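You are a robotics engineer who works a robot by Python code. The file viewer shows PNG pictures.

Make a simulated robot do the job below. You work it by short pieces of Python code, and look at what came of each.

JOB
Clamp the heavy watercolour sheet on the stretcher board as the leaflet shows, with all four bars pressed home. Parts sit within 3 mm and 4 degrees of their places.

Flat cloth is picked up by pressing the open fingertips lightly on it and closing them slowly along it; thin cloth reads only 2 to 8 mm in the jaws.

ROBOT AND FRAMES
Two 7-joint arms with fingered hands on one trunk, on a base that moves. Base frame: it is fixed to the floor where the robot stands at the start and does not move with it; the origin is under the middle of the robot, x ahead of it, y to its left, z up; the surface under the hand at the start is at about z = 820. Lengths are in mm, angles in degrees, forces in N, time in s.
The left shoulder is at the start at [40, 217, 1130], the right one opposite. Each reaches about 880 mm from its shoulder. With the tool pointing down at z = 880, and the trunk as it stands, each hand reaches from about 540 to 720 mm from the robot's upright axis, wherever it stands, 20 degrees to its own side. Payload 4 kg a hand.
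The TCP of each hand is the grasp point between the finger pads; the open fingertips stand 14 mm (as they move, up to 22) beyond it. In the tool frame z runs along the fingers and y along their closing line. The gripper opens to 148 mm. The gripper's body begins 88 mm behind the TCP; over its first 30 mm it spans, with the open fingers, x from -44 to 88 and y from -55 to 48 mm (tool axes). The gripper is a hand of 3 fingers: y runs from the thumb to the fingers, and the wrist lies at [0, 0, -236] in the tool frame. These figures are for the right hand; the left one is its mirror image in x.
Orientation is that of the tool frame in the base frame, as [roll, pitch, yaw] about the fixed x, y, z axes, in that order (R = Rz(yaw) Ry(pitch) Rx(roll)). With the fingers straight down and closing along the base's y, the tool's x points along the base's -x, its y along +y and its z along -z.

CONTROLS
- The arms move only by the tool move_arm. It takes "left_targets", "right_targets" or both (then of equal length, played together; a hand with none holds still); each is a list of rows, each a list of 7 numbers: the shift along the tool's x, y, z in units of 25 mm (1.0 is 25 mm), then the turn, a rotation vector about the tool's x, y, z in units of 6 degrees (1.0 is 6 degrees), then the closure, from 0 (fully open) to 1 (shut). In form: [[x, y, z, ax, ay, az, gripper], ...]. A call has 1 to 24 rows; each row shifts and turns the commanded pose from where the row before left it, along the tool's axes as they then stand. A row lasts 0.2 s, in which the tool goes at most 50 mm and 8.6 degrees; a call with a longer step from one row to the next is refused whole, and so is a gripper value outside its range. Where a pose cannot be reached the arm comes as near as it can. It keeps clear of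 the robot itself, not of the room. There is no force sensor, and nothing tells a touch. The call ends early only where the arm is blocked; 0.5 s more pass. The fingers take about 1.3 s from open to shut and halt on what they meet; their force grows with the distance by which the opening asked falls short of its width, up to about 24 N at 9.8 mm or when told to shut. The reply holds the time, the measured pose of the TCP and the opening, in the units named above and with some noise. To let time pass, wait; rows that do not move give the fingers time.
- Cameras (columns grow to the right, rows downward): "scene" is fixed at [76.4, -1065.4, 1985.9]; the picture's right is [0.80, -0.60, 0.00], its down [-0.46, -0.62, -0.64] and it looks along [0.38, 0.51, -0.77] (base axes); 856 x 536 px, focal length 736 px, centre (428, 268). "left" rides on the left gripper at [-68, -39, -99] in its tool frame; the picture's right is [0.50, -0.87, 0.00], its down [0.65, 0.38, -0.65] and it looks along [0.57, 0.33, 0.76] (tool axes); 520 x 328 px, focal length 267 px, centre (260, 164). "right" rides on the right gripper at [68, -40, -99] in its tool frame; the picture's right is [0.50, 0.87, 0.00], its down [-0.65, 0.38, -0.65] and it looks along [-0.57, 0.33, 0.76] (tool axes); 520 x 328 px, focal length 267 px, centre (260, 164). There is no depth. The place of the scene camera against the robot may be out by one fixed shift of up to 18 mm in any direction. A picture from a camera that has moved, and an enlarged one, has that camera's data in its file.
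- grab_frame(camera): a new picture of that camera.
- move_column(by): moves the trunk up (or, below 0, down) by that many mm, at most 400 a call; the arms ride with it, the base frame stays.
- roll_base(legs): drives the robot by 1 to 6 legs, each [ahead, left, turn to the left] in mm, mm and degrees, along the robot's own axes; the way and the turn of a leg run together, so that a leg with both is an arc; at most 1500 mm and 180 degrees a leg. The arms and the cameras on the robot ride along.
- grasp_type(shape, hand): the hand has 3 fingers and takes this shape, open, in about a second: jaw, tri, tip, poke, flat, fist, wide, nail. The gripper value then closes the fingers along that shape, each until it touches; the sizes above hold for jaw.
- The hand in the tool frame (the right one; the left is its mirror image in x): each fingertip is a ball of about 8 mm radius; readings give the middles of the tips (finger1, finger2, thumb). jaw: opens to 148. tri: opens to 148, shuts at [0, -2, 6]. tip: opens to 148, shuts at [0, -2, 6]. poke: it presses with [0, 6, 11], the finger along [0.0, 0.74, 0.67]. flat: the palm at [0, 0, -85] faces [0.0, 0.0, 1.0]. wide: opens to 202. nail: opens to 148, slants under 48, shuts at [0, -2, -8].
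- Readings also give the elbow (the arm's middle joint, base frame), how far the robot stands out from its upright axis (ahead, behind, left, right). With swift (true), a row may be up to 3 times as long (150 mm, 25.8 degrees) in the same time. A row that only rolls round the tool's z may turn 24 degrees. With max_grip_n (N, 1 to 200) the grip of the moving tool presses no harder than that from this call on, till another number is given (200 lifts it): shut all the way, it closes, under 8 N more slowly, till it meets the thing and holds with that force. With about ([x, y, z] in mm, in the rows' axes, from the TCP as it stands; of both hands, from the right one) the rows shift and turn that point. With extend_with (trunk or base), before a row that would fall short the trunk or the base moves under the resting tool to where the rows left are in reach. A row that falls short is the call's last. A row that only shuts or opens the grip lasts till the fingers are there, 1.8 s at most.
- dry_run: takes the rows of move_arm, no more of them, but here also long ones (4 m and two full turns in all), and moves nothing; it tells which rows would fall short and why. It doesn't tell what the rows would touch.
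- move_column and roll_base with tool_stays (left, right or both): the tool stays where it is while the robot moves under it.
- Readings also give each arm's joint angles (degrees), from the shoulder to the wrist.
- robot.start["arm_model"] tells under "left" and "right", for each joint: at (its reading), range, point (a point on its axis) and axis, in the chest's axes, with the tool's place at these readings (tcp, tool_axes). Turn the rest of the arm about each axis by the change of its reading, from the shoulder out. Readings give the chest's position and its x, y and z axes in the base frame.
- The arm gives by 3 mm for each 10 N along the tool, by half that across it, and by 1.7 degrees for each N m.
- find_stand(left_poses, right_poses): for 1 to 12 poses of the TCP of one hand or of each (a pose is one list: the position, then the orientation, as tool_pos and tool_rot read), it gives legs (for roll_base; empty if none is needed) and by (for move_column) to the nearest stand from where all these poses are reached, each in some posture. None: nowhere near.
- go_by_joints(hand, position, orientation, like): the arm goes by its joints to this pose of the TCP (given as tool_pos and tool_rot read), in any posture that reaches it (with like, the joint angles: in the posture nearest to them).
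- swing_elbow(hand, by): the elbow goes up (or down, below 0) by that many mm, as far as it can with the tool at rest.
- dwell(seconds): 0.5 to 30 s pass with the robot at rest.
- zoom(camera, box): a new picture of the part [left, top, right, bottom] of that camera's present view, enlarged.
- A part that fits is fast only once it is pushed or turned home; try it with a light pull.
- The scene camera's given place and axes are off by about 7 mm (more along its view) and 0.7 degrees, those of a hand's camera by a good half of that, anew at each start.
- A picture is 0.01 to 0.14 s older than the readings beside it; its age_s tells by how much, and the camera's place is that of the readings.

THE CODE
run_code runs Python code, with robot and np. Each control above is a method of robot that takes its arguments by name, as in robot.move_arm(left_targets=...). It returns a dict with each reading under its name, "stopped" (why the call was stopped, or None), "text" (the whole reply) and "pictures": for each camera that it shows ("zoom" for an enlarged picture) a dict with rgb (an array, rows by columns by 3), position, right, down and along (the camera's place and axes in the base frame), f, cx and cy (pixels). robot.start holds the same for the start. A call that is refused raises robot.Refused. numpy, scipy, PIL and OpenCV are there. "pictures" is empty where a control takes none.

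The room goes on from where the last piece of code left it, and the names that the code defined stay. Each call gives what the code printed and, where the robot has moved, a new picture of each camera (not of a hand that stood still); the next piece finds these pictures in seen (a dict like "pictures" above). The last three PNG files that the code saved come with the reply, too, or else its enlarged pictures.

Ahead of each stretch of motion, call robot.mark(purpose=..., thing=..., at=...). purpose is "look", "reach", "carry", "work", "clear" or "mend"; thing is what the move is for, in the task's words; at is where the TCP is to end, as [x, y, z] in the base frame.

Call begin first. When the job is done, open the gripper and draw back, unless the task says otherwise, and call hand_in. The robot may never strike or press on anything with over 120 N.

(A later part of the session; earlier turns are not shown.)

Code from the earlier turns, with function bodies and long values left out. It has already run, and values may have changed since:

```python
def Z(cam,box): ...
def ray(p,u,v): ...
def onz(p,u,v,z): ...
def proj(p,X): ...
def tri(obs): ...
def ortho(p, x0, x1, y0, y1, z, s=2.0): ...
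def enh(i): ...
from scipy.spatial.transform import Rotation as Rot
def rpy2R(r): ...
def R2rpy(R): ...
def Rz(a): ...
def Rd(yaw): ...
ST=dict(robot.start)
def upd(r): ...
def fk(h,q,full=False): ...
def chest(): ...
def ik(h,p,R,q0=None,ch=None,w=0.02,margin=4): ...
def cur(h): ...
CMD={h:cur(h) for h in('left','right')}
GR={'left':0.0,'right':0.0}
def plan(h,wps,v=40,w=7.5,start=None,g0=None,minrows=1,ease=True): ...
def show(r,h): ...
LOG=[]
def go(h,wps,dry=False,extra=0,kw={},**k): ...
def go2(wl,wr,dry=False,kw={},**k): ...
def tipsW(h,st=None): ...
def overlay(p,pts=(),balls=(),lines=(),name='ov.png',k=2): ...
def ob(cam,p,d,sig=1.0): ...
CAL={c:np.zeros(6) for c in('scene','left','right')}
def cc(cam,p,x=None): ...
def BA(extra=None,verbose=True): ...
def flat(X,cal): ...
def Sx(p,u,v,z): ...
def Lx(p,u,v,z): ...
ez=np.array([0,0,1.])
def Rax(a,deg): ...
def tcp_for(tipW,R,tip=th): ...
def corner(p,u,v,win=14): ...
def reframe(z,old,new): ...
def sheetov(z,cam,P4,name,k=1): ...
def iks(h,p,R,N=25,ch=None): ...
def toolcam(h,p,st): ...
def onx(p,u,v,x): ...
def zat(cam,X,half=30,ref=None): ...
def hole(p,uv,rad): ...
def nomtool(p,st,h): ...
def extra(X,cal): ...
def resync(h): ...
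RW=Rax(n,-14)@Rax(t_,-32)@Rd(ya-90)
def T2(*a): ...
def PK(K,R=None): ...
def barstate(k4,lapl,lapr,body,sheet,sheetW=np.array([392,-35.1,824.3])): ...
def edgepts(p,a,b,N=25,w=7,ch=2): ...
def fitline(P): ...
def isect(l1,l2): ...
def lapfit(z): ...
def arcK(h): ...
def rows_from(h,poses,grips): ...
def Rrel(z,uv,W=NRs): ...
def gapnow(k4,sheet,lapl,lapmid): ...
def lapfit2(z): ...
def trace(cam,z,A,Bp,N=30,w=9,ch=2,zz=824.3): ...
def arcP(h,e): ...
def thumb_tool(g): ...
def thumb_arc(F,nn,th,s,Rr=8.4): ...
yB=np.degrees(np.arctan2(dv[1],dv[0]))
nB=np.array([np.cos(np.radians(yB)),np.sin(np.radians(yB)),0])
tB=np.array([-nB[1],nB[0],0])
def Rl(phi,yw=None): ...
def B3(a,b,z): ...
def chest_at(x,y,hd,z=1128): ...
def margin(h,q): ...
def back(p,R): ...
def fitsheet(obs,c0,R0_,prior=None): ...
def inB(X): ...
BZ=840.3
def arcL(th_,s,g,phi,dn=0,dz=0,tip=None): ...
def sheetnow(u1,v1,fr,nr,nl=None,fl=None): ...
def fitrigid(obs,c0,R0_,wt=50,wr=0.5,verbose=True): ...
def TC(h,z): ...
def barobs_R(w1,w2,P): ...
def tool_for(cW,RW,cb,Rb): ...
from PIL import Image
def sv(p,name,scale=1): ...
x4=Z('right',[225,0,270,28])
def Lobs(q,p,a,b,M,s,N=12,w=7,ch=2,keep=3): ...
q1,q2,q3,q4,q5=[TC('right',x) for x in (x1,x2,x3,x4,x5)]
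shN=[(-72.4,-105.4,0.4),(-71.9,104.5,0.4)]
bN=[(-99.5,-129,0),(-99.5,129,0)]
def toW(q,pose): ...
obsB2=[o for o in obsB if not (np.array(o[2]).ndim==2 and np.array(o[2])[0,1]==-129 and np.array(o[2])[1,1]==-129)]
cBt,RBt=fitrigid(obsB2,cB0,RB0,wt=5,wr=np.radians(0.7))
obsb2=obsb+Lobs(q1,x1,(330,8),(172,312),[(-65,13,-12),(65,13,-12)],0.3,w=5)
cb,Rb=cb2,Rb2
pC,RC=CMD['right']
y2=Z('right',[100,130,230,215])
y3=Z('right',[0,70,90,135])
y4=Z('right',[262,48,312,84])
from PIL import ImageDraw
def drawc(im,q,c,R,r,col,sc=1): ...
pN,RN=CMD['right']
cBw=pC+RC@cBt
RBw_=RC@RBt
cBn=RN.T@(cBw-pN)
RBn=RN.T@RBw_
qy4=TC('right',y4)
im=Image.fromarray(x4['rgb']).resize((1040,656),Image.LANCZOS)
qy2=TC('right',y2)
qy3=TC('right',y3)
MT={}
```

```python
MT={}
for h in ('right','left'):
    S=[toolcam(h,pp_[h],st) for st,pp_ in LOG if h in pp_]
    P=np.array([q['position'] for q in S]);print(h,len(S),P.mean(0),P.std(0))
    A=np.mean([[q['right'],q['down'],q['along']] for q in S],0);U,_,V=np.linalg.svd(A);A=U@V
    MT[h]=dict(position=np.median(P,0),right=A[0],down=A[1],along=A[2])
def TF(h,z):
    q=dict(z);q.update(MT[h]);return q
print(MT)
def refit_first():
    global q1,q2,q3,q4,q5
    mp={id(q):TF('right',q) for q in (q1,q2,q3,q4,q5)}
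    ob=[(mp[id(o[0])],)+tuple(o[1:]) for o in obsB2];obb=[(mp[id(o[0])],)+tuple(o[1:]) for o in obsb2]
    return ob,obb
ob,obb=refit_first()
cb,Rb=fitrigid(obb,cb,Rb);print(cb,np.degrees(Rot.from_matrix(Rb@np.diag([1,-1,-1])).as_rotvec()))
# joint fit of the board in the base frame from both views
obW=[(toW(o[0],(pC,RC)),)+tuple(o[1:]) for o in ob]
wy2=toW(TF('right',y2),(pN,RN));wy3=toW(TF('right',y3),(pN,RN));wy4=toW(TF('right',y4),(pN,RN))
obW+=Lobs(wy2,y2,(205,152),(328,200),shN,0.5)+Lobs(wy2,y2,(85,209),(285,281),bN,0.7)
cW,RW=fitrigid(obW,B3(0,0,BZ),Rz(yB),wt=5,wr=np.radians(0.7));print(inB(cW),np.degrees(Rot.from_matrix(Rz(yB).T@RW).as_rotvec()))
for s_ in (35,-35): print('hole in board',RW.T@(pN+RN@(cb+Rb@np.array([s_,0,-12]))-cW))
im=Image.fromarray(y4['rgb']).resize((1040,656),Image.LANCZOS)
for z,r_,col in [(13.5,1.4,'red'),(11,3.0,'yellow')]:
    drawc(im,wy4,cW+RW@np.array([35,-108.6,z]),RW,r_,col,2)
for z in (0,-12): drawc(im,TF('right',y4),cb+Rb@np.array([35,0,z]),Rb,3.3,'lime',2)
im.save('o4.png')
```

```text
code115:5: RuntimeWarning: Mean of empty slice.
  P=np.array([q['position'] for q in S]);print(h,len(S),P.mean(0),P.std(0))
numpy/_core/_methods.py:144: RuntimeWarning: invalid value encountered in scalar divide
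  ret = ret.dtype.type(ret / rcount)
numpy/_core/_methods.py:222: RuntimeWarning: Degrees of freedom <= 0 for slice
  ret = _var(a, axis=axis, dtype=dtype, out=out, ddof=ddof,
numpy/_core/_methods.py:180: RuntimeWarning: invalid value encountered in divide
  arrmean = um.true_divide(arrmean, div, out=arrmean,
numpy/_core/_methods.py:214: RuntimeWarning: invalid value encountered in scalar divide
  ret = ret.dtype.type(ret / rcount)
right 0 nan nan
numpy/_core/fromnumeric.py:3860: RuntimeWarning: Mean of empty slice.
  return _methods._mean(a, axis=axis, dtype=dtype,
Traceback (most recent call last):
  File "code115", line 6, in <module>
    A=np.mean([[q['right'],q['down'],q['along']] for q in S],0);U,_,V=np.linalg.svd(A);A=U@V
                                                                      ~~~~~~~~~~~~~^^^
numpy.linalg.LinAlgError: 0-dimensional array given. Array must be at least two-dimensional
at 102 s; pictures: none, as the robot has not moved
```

```python
MT={}
for h,pos in (('right',[68,-40,-99]),('left',[-68,-39,-99])):
    p=robot.grab_frame(camera=h)['pictures'][h]
    Rr=rpy2R(ST[h+'_tool_rot']);A=np.array([p['right'],p['down'],p['along']],float)@Rr
    print(h,A, Rr.T@(np.array(p['position'])-ST[h+'_tool_pos']))
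    sg=1 if h=='right' else -1
    An=np.array([[0.5,sg*0.866,0],[-sg*0.654,0.378,-0.655],[-sg*0.567,0.327,0.756]])
    U,_,V=np.linalg.svd(An);An=U@V
    print(np.degrees(Rot.from_matrix(An@A.T).as_rotvec()))
    q=cc(h,dict(position=np.array(pos,float),right=An[0],down=An[1],along=An[2]));MT[h]=q
def TF(h,z):
    q=dict(z);q.update(MT[h]);return q
print(MT)
mp={id(q):TF('right',q) for q in (q1,q2,q3,q4,q5)}
ob=[(mp[id(o[0])],)+tuple(o[1:]) for o in obsB2];obb=[(mp[id(o[0])],)+tuple(o[1:]) for o in obsb2]
cb,Rb=fitrigid(obb,cb,Rb);print(cb,np.degrees(Rot.from_matrix(Rb@np.diag([1,-1,-1])).as_rotvec()))
obW=[(toW(o[0],(pC,RC)),)+tuple(o[1:]) for o in ob]
wy2=toW(TF('right',y2),(pN,RN));wy3=toW(TF('right',y3),(pN,RN));wy4=toW(TF('right',y4),(pN,RN))
obW+=Lobs(wy2,y2,(205,152),(328,200),shN,0.5)+Lobs(wy2,y2,(85,209),(285,281),bN,0.7)
cW,RW=fitrigid(obW,B3(0,0,BZ),Rz(yB),wt=5,wr=np.radians(0.7));print(inB(cW),np.degrees(Rot.from_matrix(Rz(yB).T@RW).as_rotvec()))
for s_ in (35,-35): print('hole in board',RW.T@(pN+RN@(cb+Rb@np.array([s_,0,-12]))-cW))
im=Image.fromarray(y4['rgb']).resize((1040,656),Image.LANCZOS)
for z,r_,col in [(13.5,1.4,'red'),(11,3.0,'yellow')]:
    drawc(im,wy4,cW+RW@np.array([35,-108.6,z]),RW,r_,col,2)
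for z in (0,-12): drawc(im,TF('right',y4),cb+Rb@np.array([35,0,z]),Rb,3.3,'lime',2)
im.save('o4.png')
```

```text
right [[ 0.5   0.87 -0.  ]
 [-0.66  0.38 -0.65]
 [-0.57  0.33  0.76]] [ 67.73 -40.17 -97.03]
[0.09 0.01 0.01]
left [[ 0.5  -0.87 -0.  ]
 [ 0.65  0.38 -0.65]
 [ 0.57  0.33  0.76]] [-69.86 -39.08 -98.63]
[ 0.02 -0.    0.02]
{'right': {'position': array([ 67.91, -36.37, -98.52]), 'right': array([0.5 , 0.87, 0.01]), 'down': array([-0.65,  0.38, -0.66]), 'along': array([-0.58,  0.32,  0.75])}, 'left': {'position': array([-65.37, -41.05, -96.98]), 'right': array([ 0.5 , -0.86,  0.01]), 'down': array([ 0.65,  0.37, -0.66]), 'along': array([0.57, 0.34, 0.75])}}
res [-0.1  0.6  0.9 -1.3 -0.5  1.1  0.6  0.3 -0.5 -0.   0.1  0.1  0.2  0.9 -0.1  0.1  0.   0.1 -0.4 -0.2 -0.6 -0.6 -0.5] sd [0.28 0.15 0.54] [0.76 0.33 0.11]
[ 3.01 -7.72  3.7 ] [-0.77 -0.7  -0.74]
res [ 0.5  0.6  1.5  0.9  0.3  0.4  0.4  0.5 -0.8 -0.8 -0.7 -0.8 -1.5 -2.2  1.2  0.5  1.8  1.8  1.8  0.  -0.4 -0.9] sd [0.6  0.28 1.33] [0.32 0.56 0.23]
[  5.6    0.34 846.59] [-0.21 -1.32  0.01]
hole in board [  33.79 -108.71   11.12]
hole in board [ -36.2  -108.7    12.43]
at 102 s; pictures: o4.png
```

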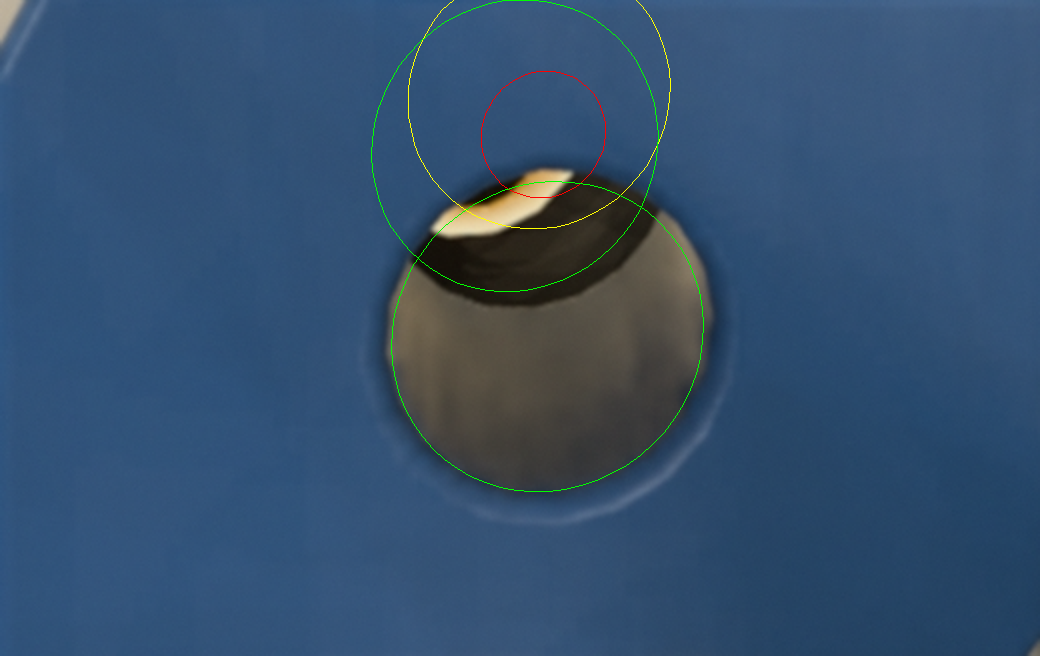

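```python
pN,RN=CMD['right']
pa=pN-0.7*nB+0.6*tB+np.array([0,0,-1.0]);pb=pa+np.array([0,0,-6.0])
robot.mark(purpose='carry',thing='first short bar onto the right pins',at=[float(x) for x in pb])
r=go('right',[(pa,RN,None),(pb,RN,None)],v=2.5,ease=False)
y1b=Z('right',[190,0,330,90]);y2b=Z('right',[100,130,230,215]);y4b=Z('right',[262,48,312,84]);y5b=Z('right',[196,165,240,193])
sv(y2b,'y2.png');sv(y4b,'y4.png');sv(y5b,'y5.png')
```

```text
right t 103.0 stop None pos [ 527.  -485.9  865.2] err [-0.93  0.25 -2.02] roterr [ 0.06 -0.16  0.3 ] w 33.6 tips [[19.2, 12.9, 6.4], [-20.5, 12.9, 5.4], [0.1, -27.1, 6.1]] q [101.5, 15.0, -114.0, 83.1, -98.9, 82.0, -81.2]
at 103 s; pictures: scene, right, y2.png, y4.png, y5.png
```

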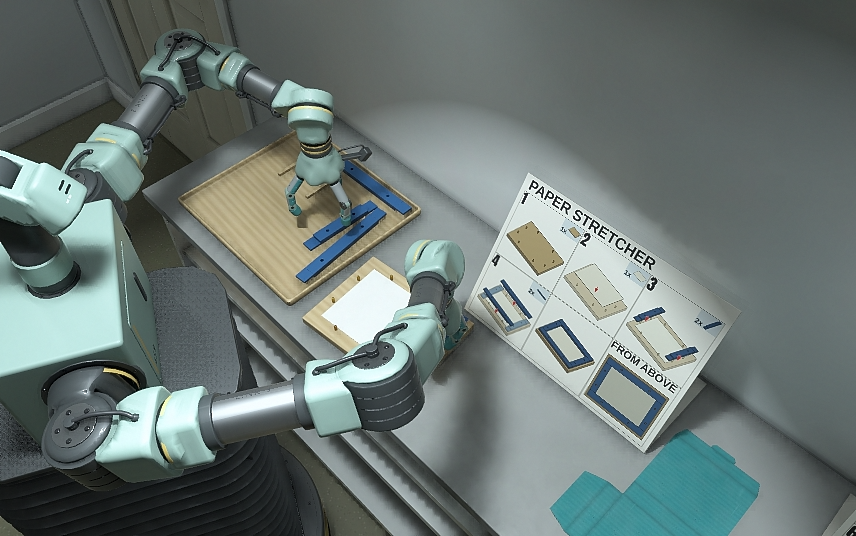

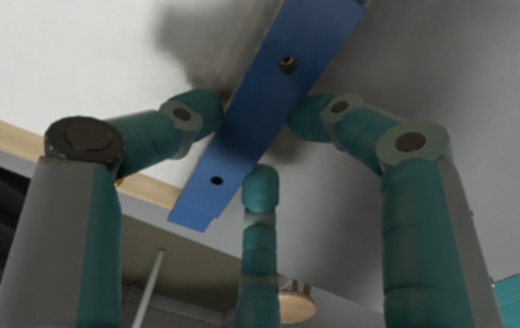

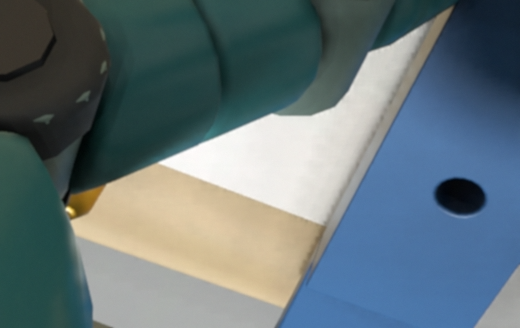

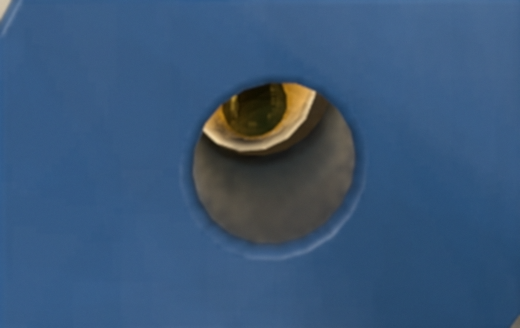

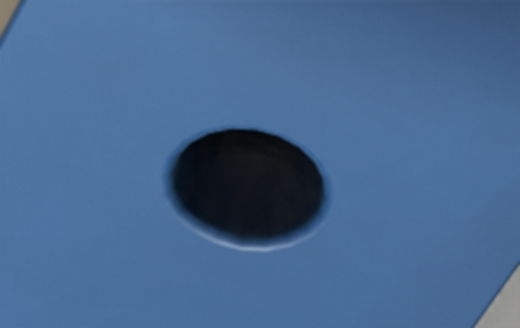

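```python
pN,RN=CMD['right']
pb=pN+0.2*tB+np.array([0,0,-5.0])
robot.mark(purpose='work',thing='push first short bar down its pins',at=[float(x) for x in pb])
r=go('right',[(pb,RN,None)],v=1.7,ease=False)
y2c=Z('right',[100,130,230,215]);y4c=Z('right',[262,48,312,84]);y5c=Z('right',[196,165,240,193])
sv(y2c,'y2.png');sv(y4c,'y4.png');sv(y5c,'y5.png')
```

```text
right t 104.0 stop None pos [ 527.  -486.9  861.5] err [-0.88 -0.94 -0.72] roterr [ 0.06 -0.16  0.4 ] w 33.6 tips [[19.2, 12.9, 6.4], [-20.5, 12.9, 5.4], [0.1, -27.1, 6.1]] q [101.0, 15.1, -114.1, 83.2, -99.2, 81.5, -80.8]
at 104 s; pictures: scene, right, y2.png, y4.png, y5.png
```

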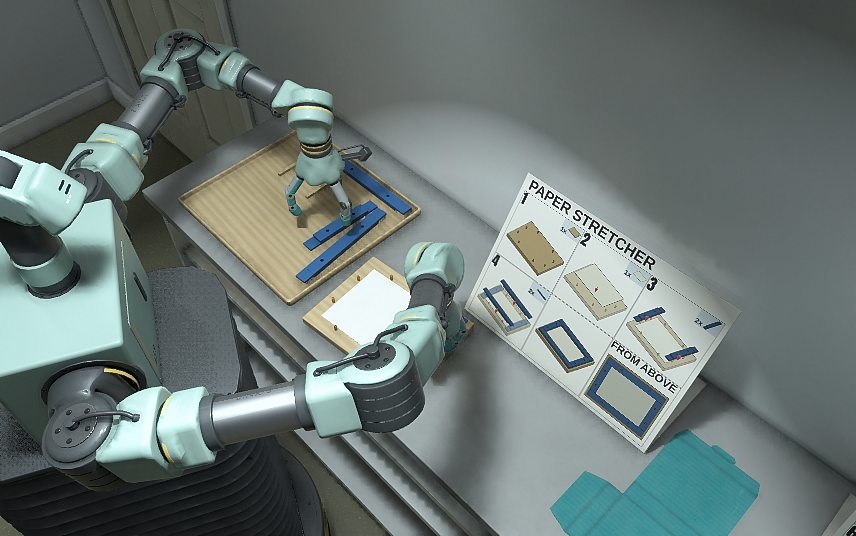

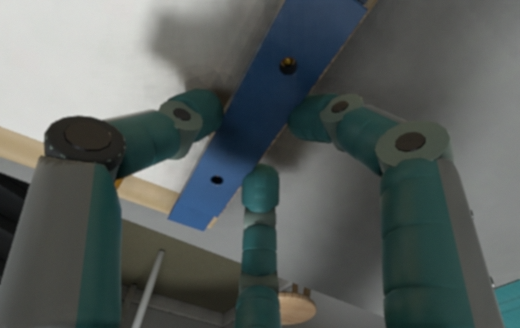

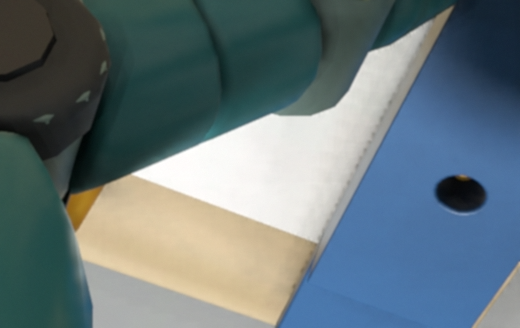

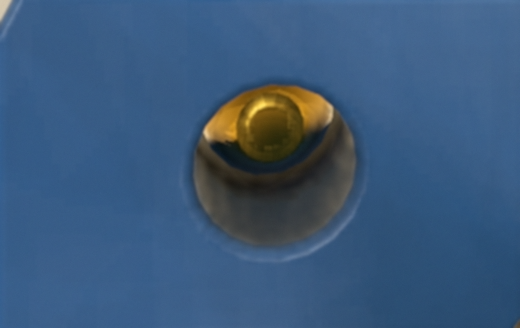

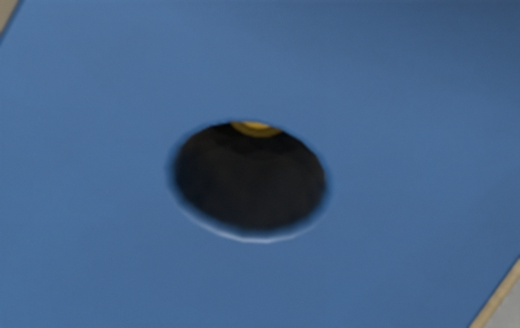

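```python
pN,RN=CMD['right']
pb=pN+np.array([0,0,-4.5])
robot.mark(purpose='work',thing='push first short bar down its pins',at=[float(x) for x in pb])
r=go('right',[(pb,RN,None)],v=1.6,ease=False)
y2d=Z('right',[100,130,230,215]);y4d=Z('right',[262,48,312,84]);y5d=Z('right',[196,165,240,193])
sv(y2d,'y2.png');sv(y4d,'y4.png');sv(y5d,'y5.png')
```

```text
right t 104.9 stop None pos [ 528.8 -485.   857.7] err [ 0.92  0.96 -0.02] roterr [ 0.06 -0.16  0.3 ] w 33.6 tips [[19.2, 12.9, 6.4], [-20.5, 12.9, 5.4], [0.1, -27.1, 6.1]] q [100.6, 14.9, -114.2, 83.0, -99.4, 81.2, -80.6]
at 105 s; pictures: scene, right, y2.png, y4.png, y5.png
```

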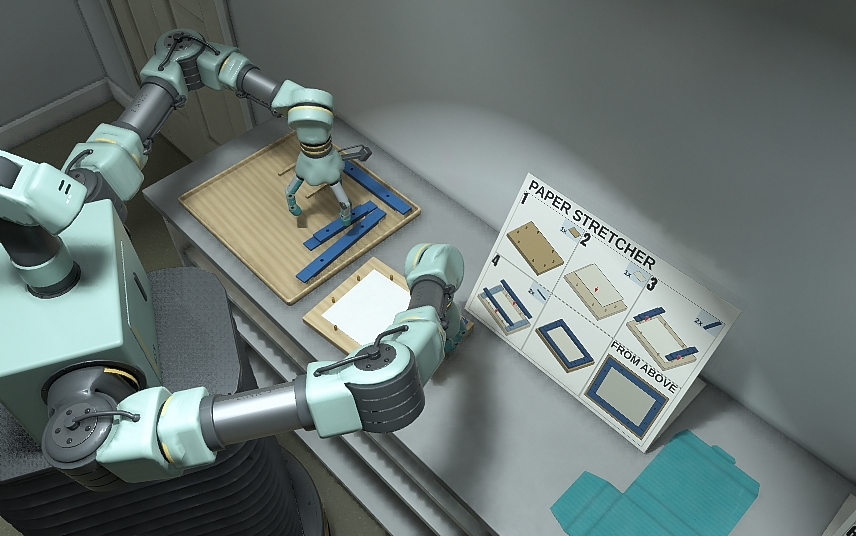

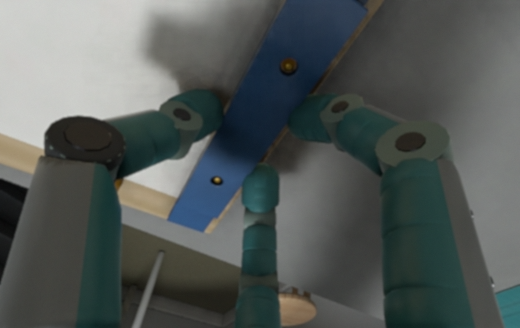

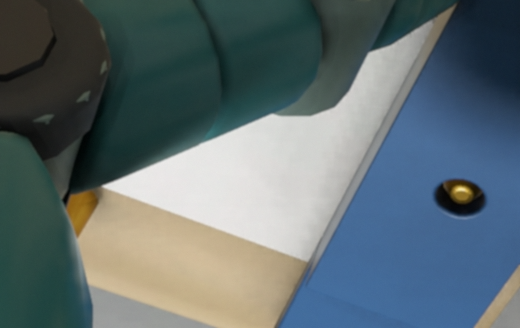

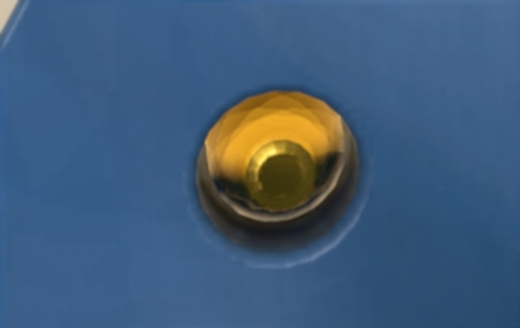

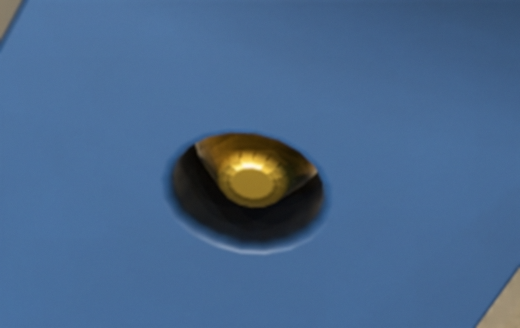

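```python
pN,RN=CMD['right']
cS1=pN+RN@cb;print('bar centre (cmd frame)',inB(cS1))
RP=Rd(180+yB);print(np.degrees(Rot.from_matrix(RN.T@RP).as_rotvec()))
def rad(g): return 8+74*(1-g)
gP=0.405
pT=cS1+tB*rad(gP)*0.5;pT[2]=874.0
robot.mark(purpose='work',thing='press first short bar home',at=[float(pT[0]),float(pT[1]),861.0])
rows=[(pN+ez*0.7,RN,0.70),(pN+ez*7,RN,0.68),(pN+ez*17+tB*4,RP,0.63),(pN+ez*22+tB*11,RP,0.53),(pT+ez*4-tB*2,RP,0.43),(pT,RP,gP)]
def play(h,wps,**kw):
    rows=[];pc,Rc=CMD[h];g=GR[h]
    for p,R,gg in wps:
        p=pc if p is None else np.array(p,float);R=Rc if R is None else R;g=g if gg is None else gg
        rows.append([float(x) for x in np.r_[Rc.T@(p-pc)/25,np.degrees(Rot.from_matrix(Rc.T@R).as_rotvec())/6,g]]);pc,Rc=p,R
    r=upd(robot.move_arm(**{h+'_targets':rows},**kw));CMD[h]=(pc,Rc);GR[h]=g
    if r.get('stopped'): print('STOP',r['text'])
    show(r,h);return r
r=play('right',rows)
sv(Z('right',[130,0,390,164]),'y2.png')
```

```text
bar centre (cmd frame) [   3.4  -107.63  854.24]
[-1.27 -0.94 -0.74]
right t 107.2 stop None pos [ 523.1 -453.   872.4] err [-0.13 -0.64 -1.6 ] roterr [0.05 0.22 0.05] w 86.6 tips [[44.5, 25.5, 6.2], [-44.3, 26.1, 6.8], [0.6, -50.8, 5.9]] q [102.3, 10.7, -113.6, 83.0, -98.7, 83.9, -78.5]
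at 107 s; pictures: scene, right, y2.png
```

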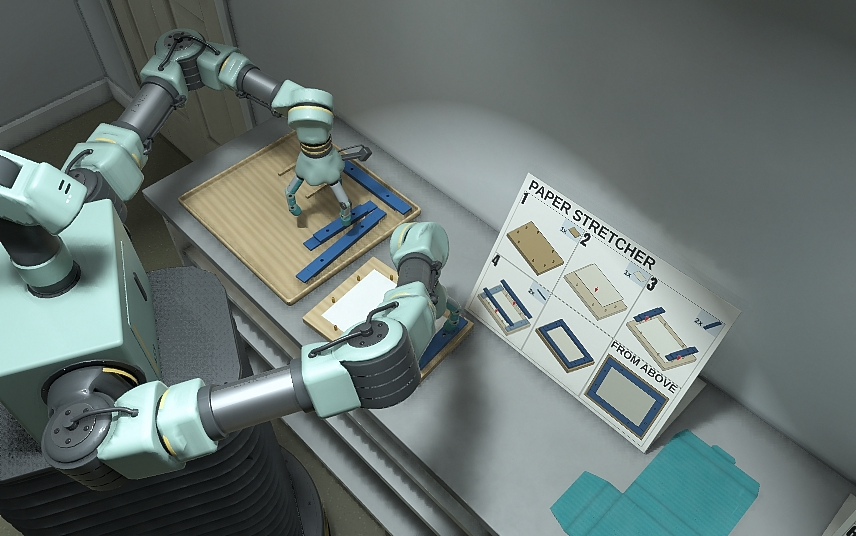

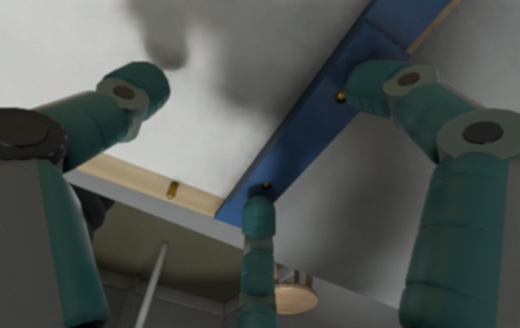

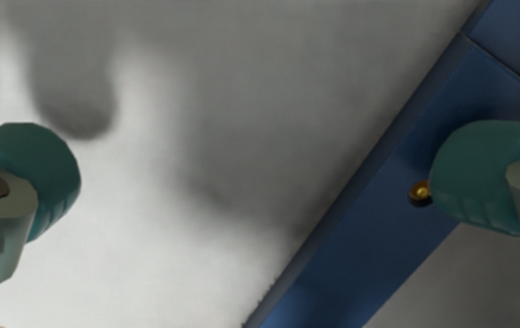

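```python
b0=Z('right',[320,80,364,108]);b1=Z('right',[200,160,290,235])
pP,_=CMD['right']
r=play('right',[(pP-ez*3.5,RP,None),(pP-ez*6.5,RP,None),(pP-ez*9,RP,None),(pP-ez*11.5,RP,None),(pP-ez*13.5,RP,None)])
a0=Z('right',[330,75,374,103]);a1=Z('right',[200,160,290,235])
sv(np.vstack([np.hstack([b0['rgb'],a0['rgb']])]),'y2.png');sv(np.hstack([b1['rgb'],a1['rgb']]),'y3.png')
```

```text
right t 108.6 stop None pos [ 523.3 -452.2  867.7] err [0.07 0.16 7.2 ] roterr [-0.49 -0.11  0.05] w 87.2 tips [[44.4, 26.4, 4.7], [-46.8, 25.9, 4.6], [0.2, -52.3, 6.5]] q [101.8, 10.3, -114.1, 82.9, -99.5, 83.3, -77.6]
at 109 s; pictures: scene, right, y2.png, y3.png
```

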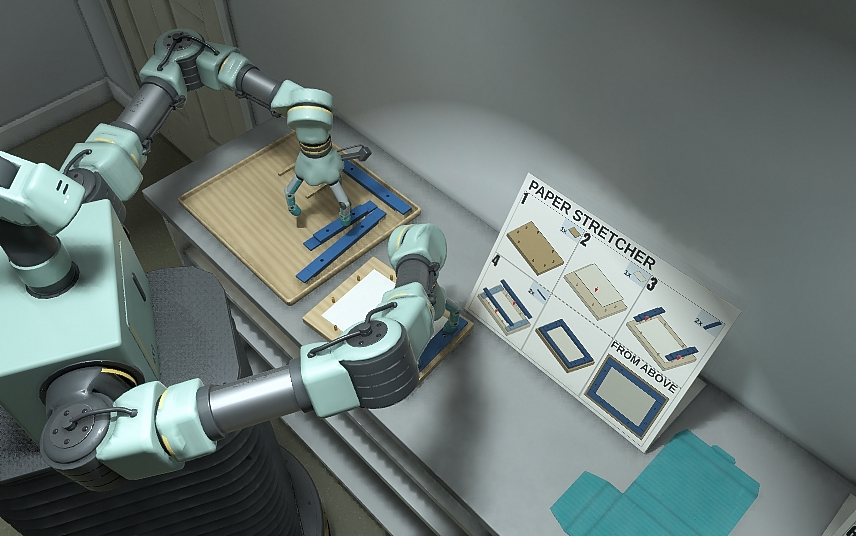

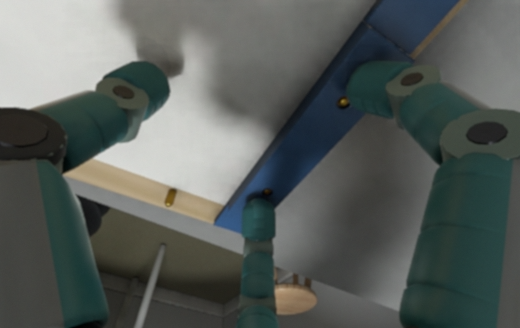

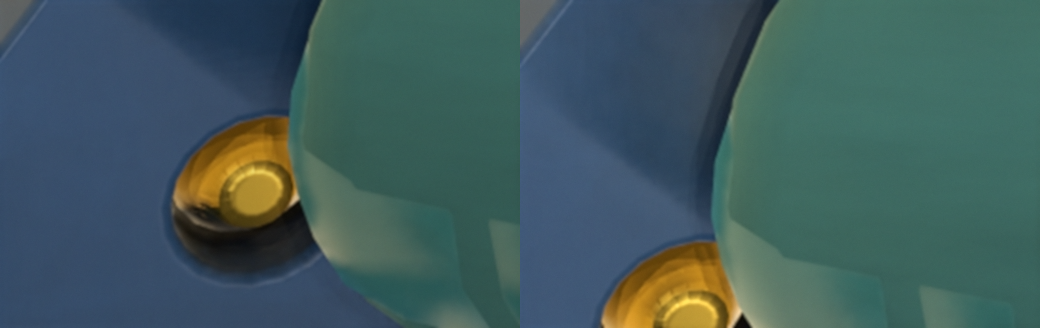

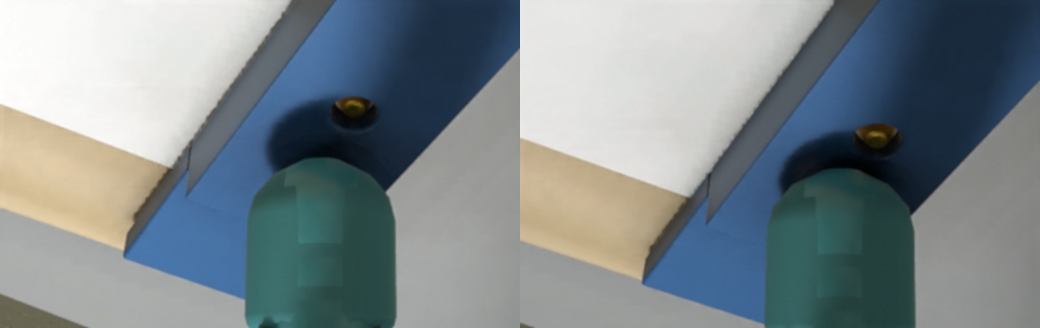

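```python
a0=Z('right',[322,88,366,116])
pQ,_=CMD['right']
r=play('right',[(pQ-ez*2.7,RP,None),(pQ-ez*5.4,RP,None),(pQ-ez*8,RP,None)])
c0_=Z('right',[322,88,366,116]);c1_=Z('right',[200,160,290,235])
sv(np.hstack([a0['rgb'],c0_['rgb']]),'y2.png');sv(np.hstack([a1['rgb'],c1_['rgb']]),'y3.png')
```

```text
right t 109.7 stop None pos [ 523.6 -451.8  867.6] err [ 0.37  0.56 15.1 ] roterr [-1.29 -0.2  -0.15] w 87.3 tips [[44.4, 26.4, 4.7], [-45.8, 26.1, 6.5], [0.2, -52.3, 6.5]] q [101.8, 9.6, -114.4, 82.2, -99.7, 83.7, -77.7]
at 110 s; pictures: scene, y2.png, y3.png
```

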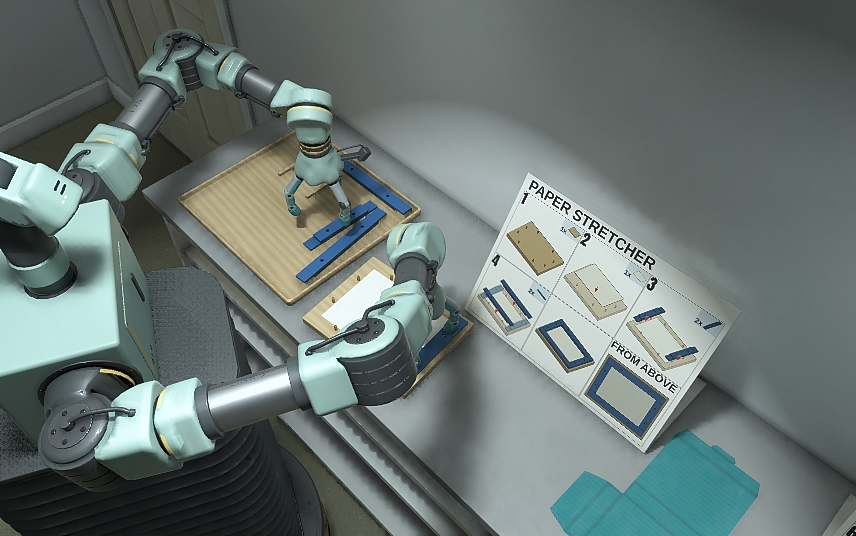

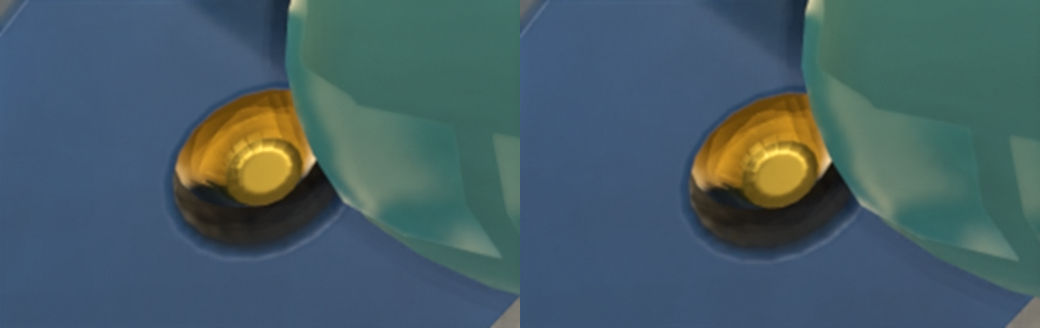

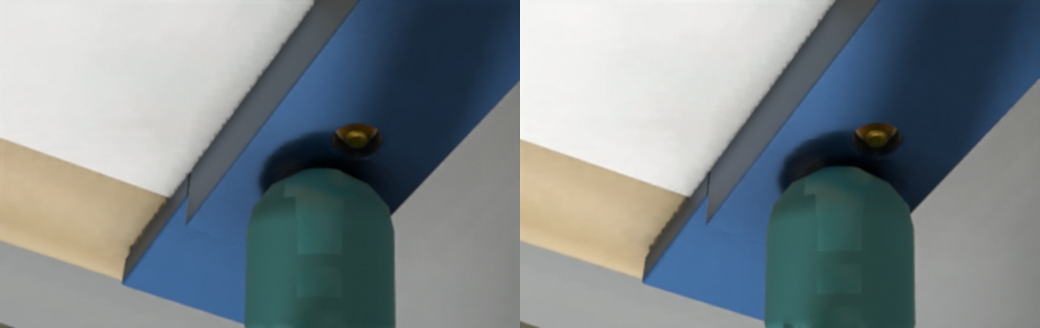

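```python
d0=Z('right',[205,190,249,230]);d1=Z('scene',[410,300,490,390]);d2=Z('right',[350,0,480,82])
print(d0['rgb'].shape,d1['rgb'].shape)
sv(d0,'y2.png',2);sv(d1,'y3.png',1.5);sv(d2,'y4.png',2)
```

```text
(328, 520, 3) (536, 856, 3)
at 110 s; pictures: y2.png, y3.png, y4.png
```

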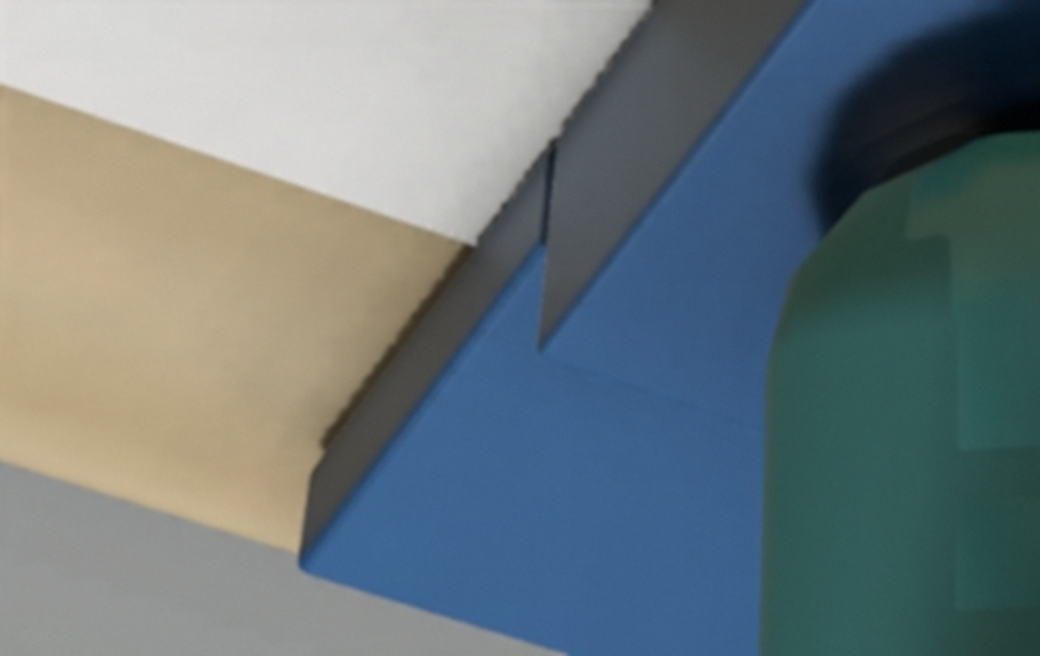

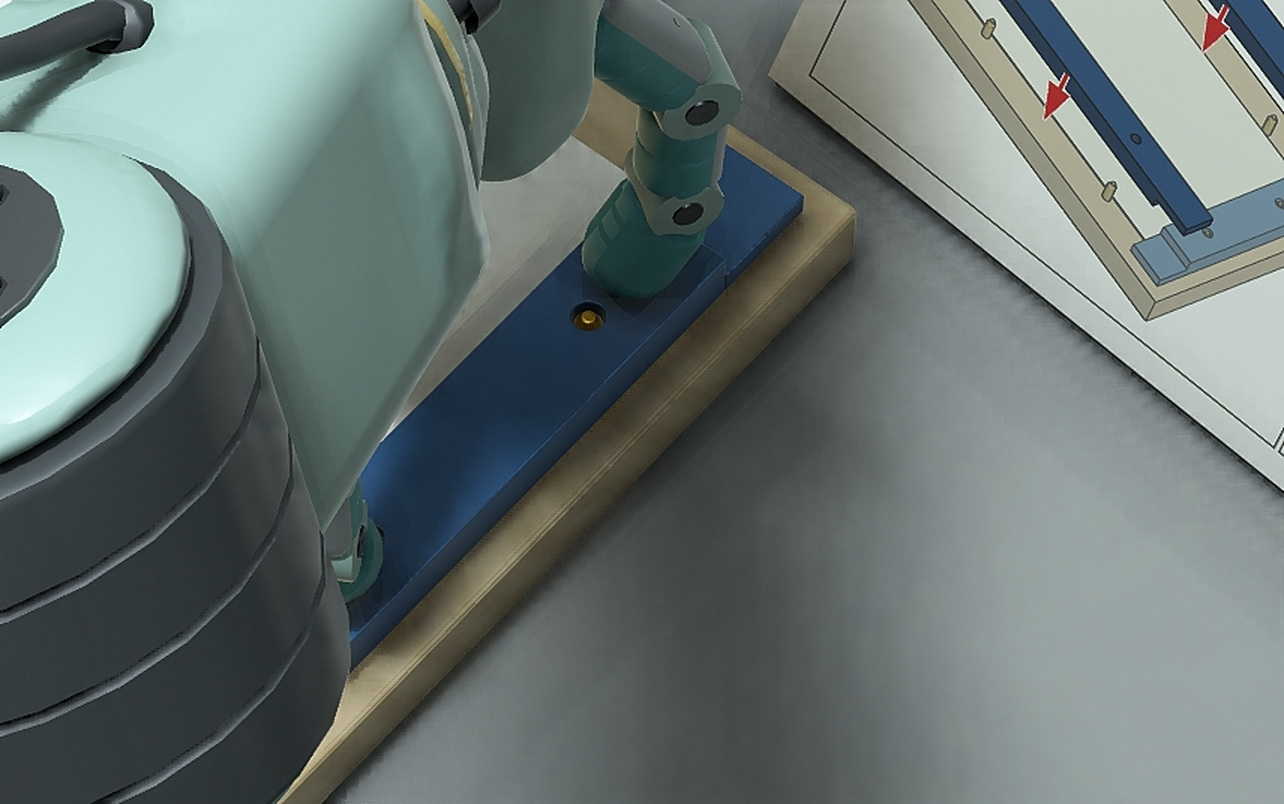

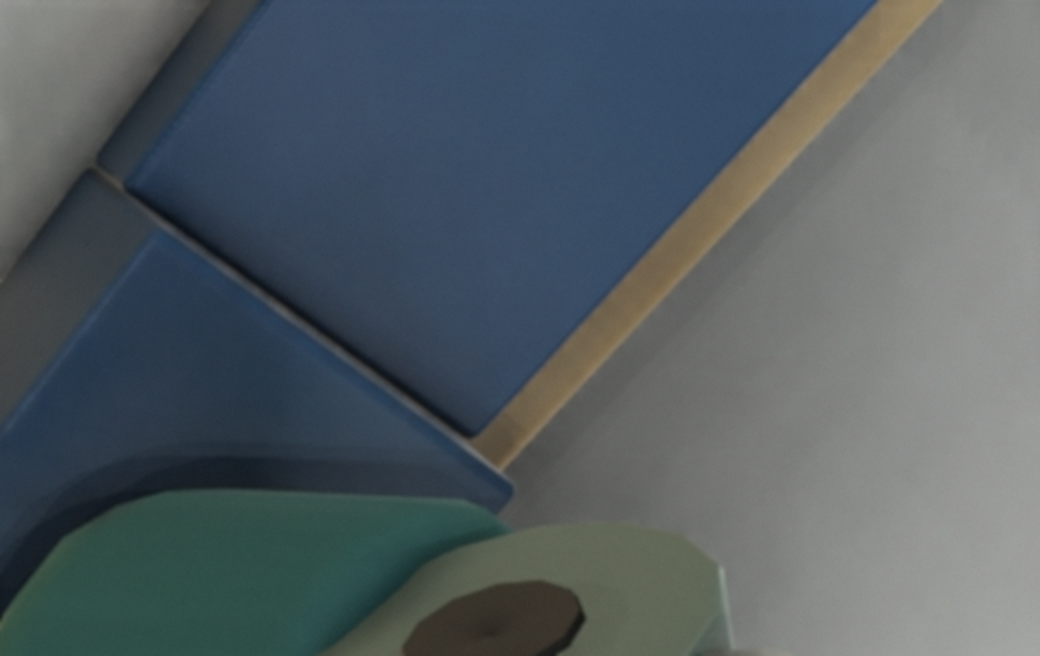

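```python
pG=cS1+tB*7.5;pG[2]=858.6
robot.mark(purpose='work',thing='light pull on the first short bar',at=[float(x) for x in pG+ez*3])
def at(p,z): q=np.array(p,float);q[2]=z;return q
rows=[(at(pT,862),RP,gP),(at(pT,874),RP,gP),(at(pT*0.7+pG*0.3,879),RP,0.48),(at(pT*0.25+pG*0.75,879),RP,0.57),(at(pG,875),RP,0.65),(at(pG,867),RP,0.68),(at(pG,861),RP,0.68),(pG,RP,0.68),(pG,RP,0.77)]
r=play('right',rows)
e0=[Z('right',b) for b in ([262,48,312,84],[196,165,240,193],[100,130,230,245])];s0=Z('scene',[410,300,490,390])
sv(np.hstack([e0[0]['rgb'],e0[1]['rgb']]),'y2.png');sv(e0[2],'y3.png')
```

```text
right t 112.3 stop None pos [ 527.1 -467.7  863.7] err [-0.37  2.68  5.1 ] roterr [ 0.02 -0.1   0.15] w 78.1 tips [[13.8, 7.8, 2.1], [-14.2, 8.0, 2.3], [-0.3, -23.9, 5.7]] q [101.3, 12.0, -114.4, 82.0, -99.2, 82.9, -80.2]
at 112 s; pictures: scene, right, y2.png, y3.png
```

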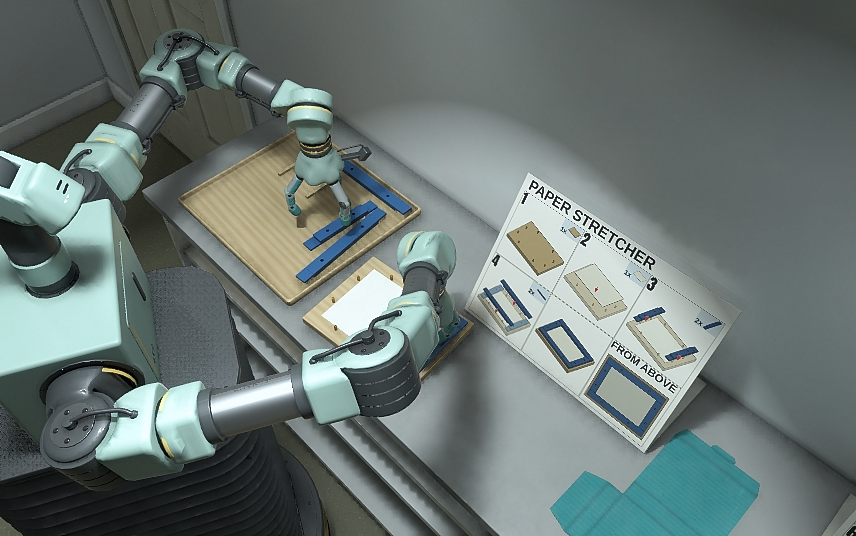

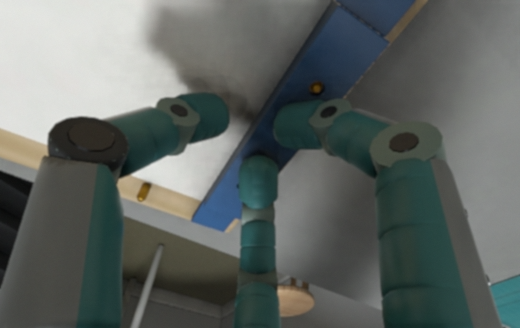

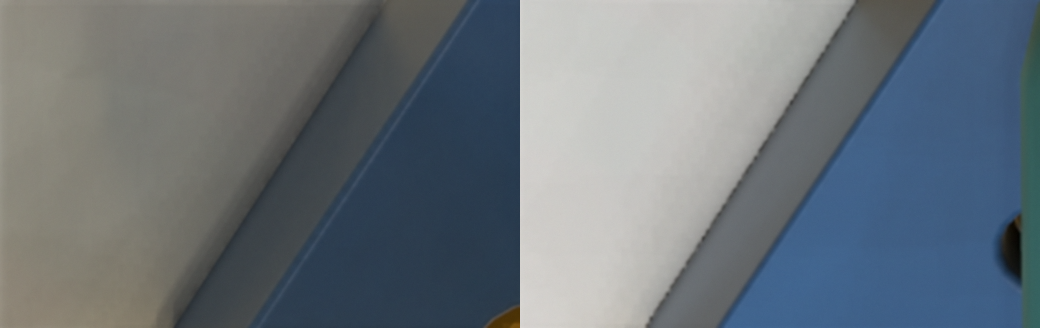

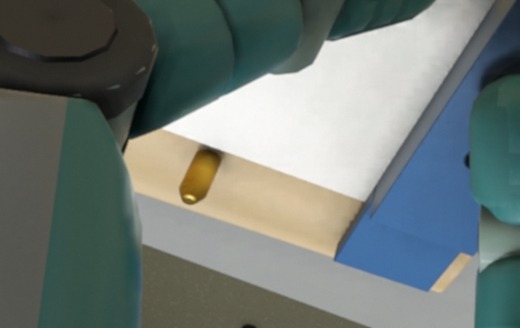

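```python
pG0=pG.copy();pG=cS1-tB*7.5;pG[2]=858.6
robot.mark(purpose='mend',thing='grip the first short bar for a light pull',at=[float(x) for x in pG])
rows=[(at(pG0,868),RP,0.77),(at(pG0,875),RP,0.74),(at(pG0*.5+pG*.5,876),RP,0.69),(at(pG,873),RP,0.67),(at(pG,866),RP,0.68),(at(pG,861),RP,0.68),(pG,RP,0.68),(pG,RP,0.77)]
r=play('right',rows)
bx=([262,48,312,84],[196,165,240,193],[100,130,230,245])
e0=[Z('right',b) for b in bx];s0=Z('scene',[410,300,490,390])
sv(np.hstack([e0[0]['rgb'],e0[1]['rgb']]),'y2.png');sv(e0[2],'y3.png')
```

```text
right t 115.4 stop None pos [ 530.8 -485.8  858.3] err [-0.11 -0.82 -0.3 ] roterr [-0.07  0.29  0.15] w 34.4 tips [[18.1, 12.4, 3.9], [-16.5, 11.6, 5.6], [0.3, -26.0, 5.4]] q [100.8, 13.3, -115.0, 81.0, -99.0, 82.8, -82.4]
at 115 s; pictures: scene, right, y2.png, y3.png
```

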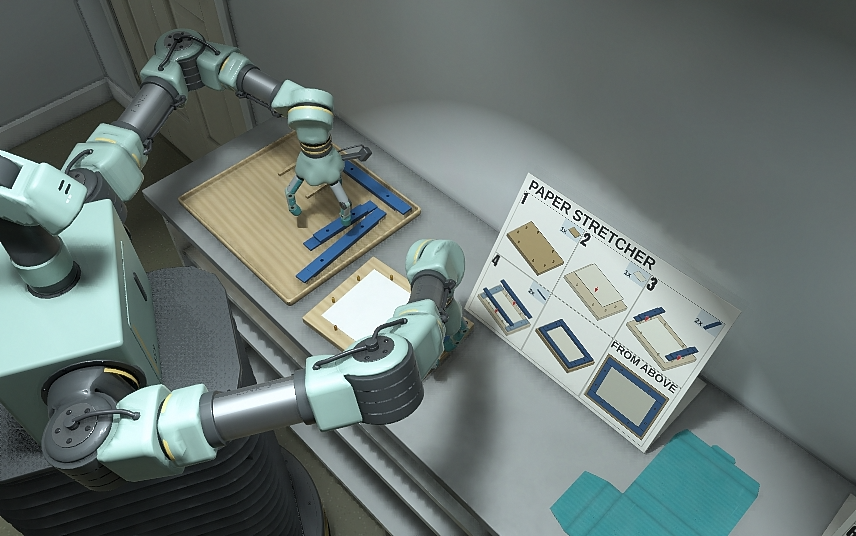

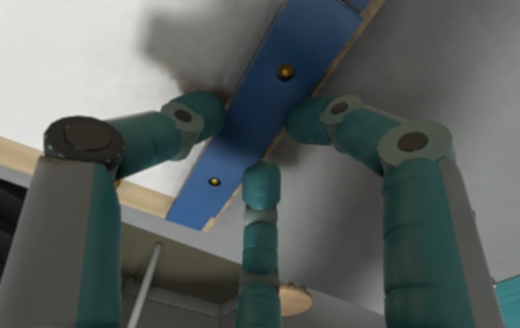

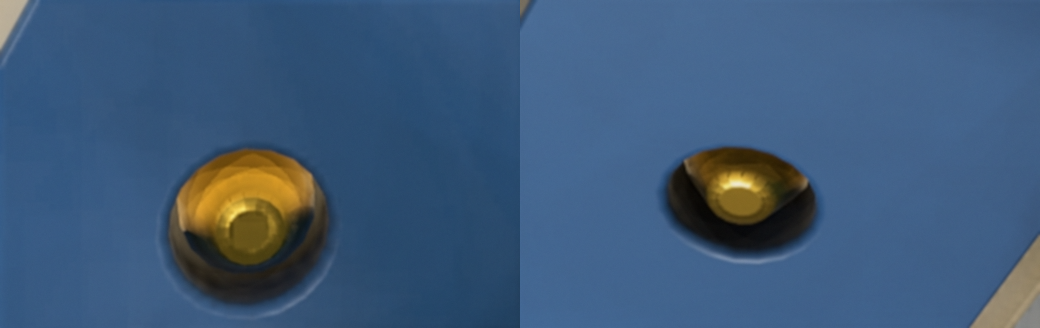

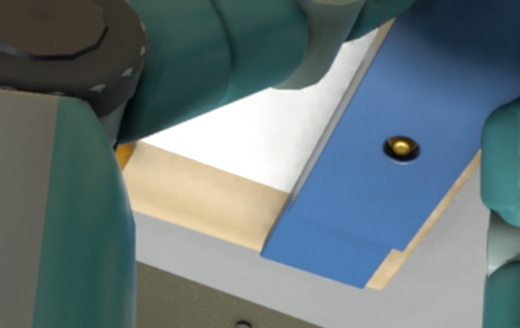

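```python
robot.mark(purpose='work',thing='light pull on the first short bar',at=[float(x) for x in pG+ez*3])
r=play('right',[(pG+ez*1.5,RP,None),(pG+ez*3,RP,None)])
e1=[Z('right',b) for b in bx];s1_=Z('scene',[410,300,490,390])
sv(np.vstack([np.hstack([e0[0]['rgb'],e0[1]['rgb']]),np.hstack([e1[0]['rgb'],e1[1]['rgb']])]),'y2.png');sv(np.hstack([e0[2]['rgb'],e1[2]['rgb']]),'y3.png')
sv(np.hstack([s0['rgb'][:,300:],s1_['rgb'][:,300:]]),'y4.png')
```

```text
right t 116.5 stop None pos [ 529.4 -485.1  860. ] err [-1.51 -0.12 -1.6 ] roterr [-0.17  0.27  0.15] w 35.2 tips [[19.9, 12.9, 5.5], [-17.5, 12.8, 4.8], [0.3, -26.0, 5.4]] q [101.1, 13.2, -115.0, 81.1, -99.0, 82.9, -82.4]
at 116 s; pictures: scene, y2.png, y3.png, y4.png
```

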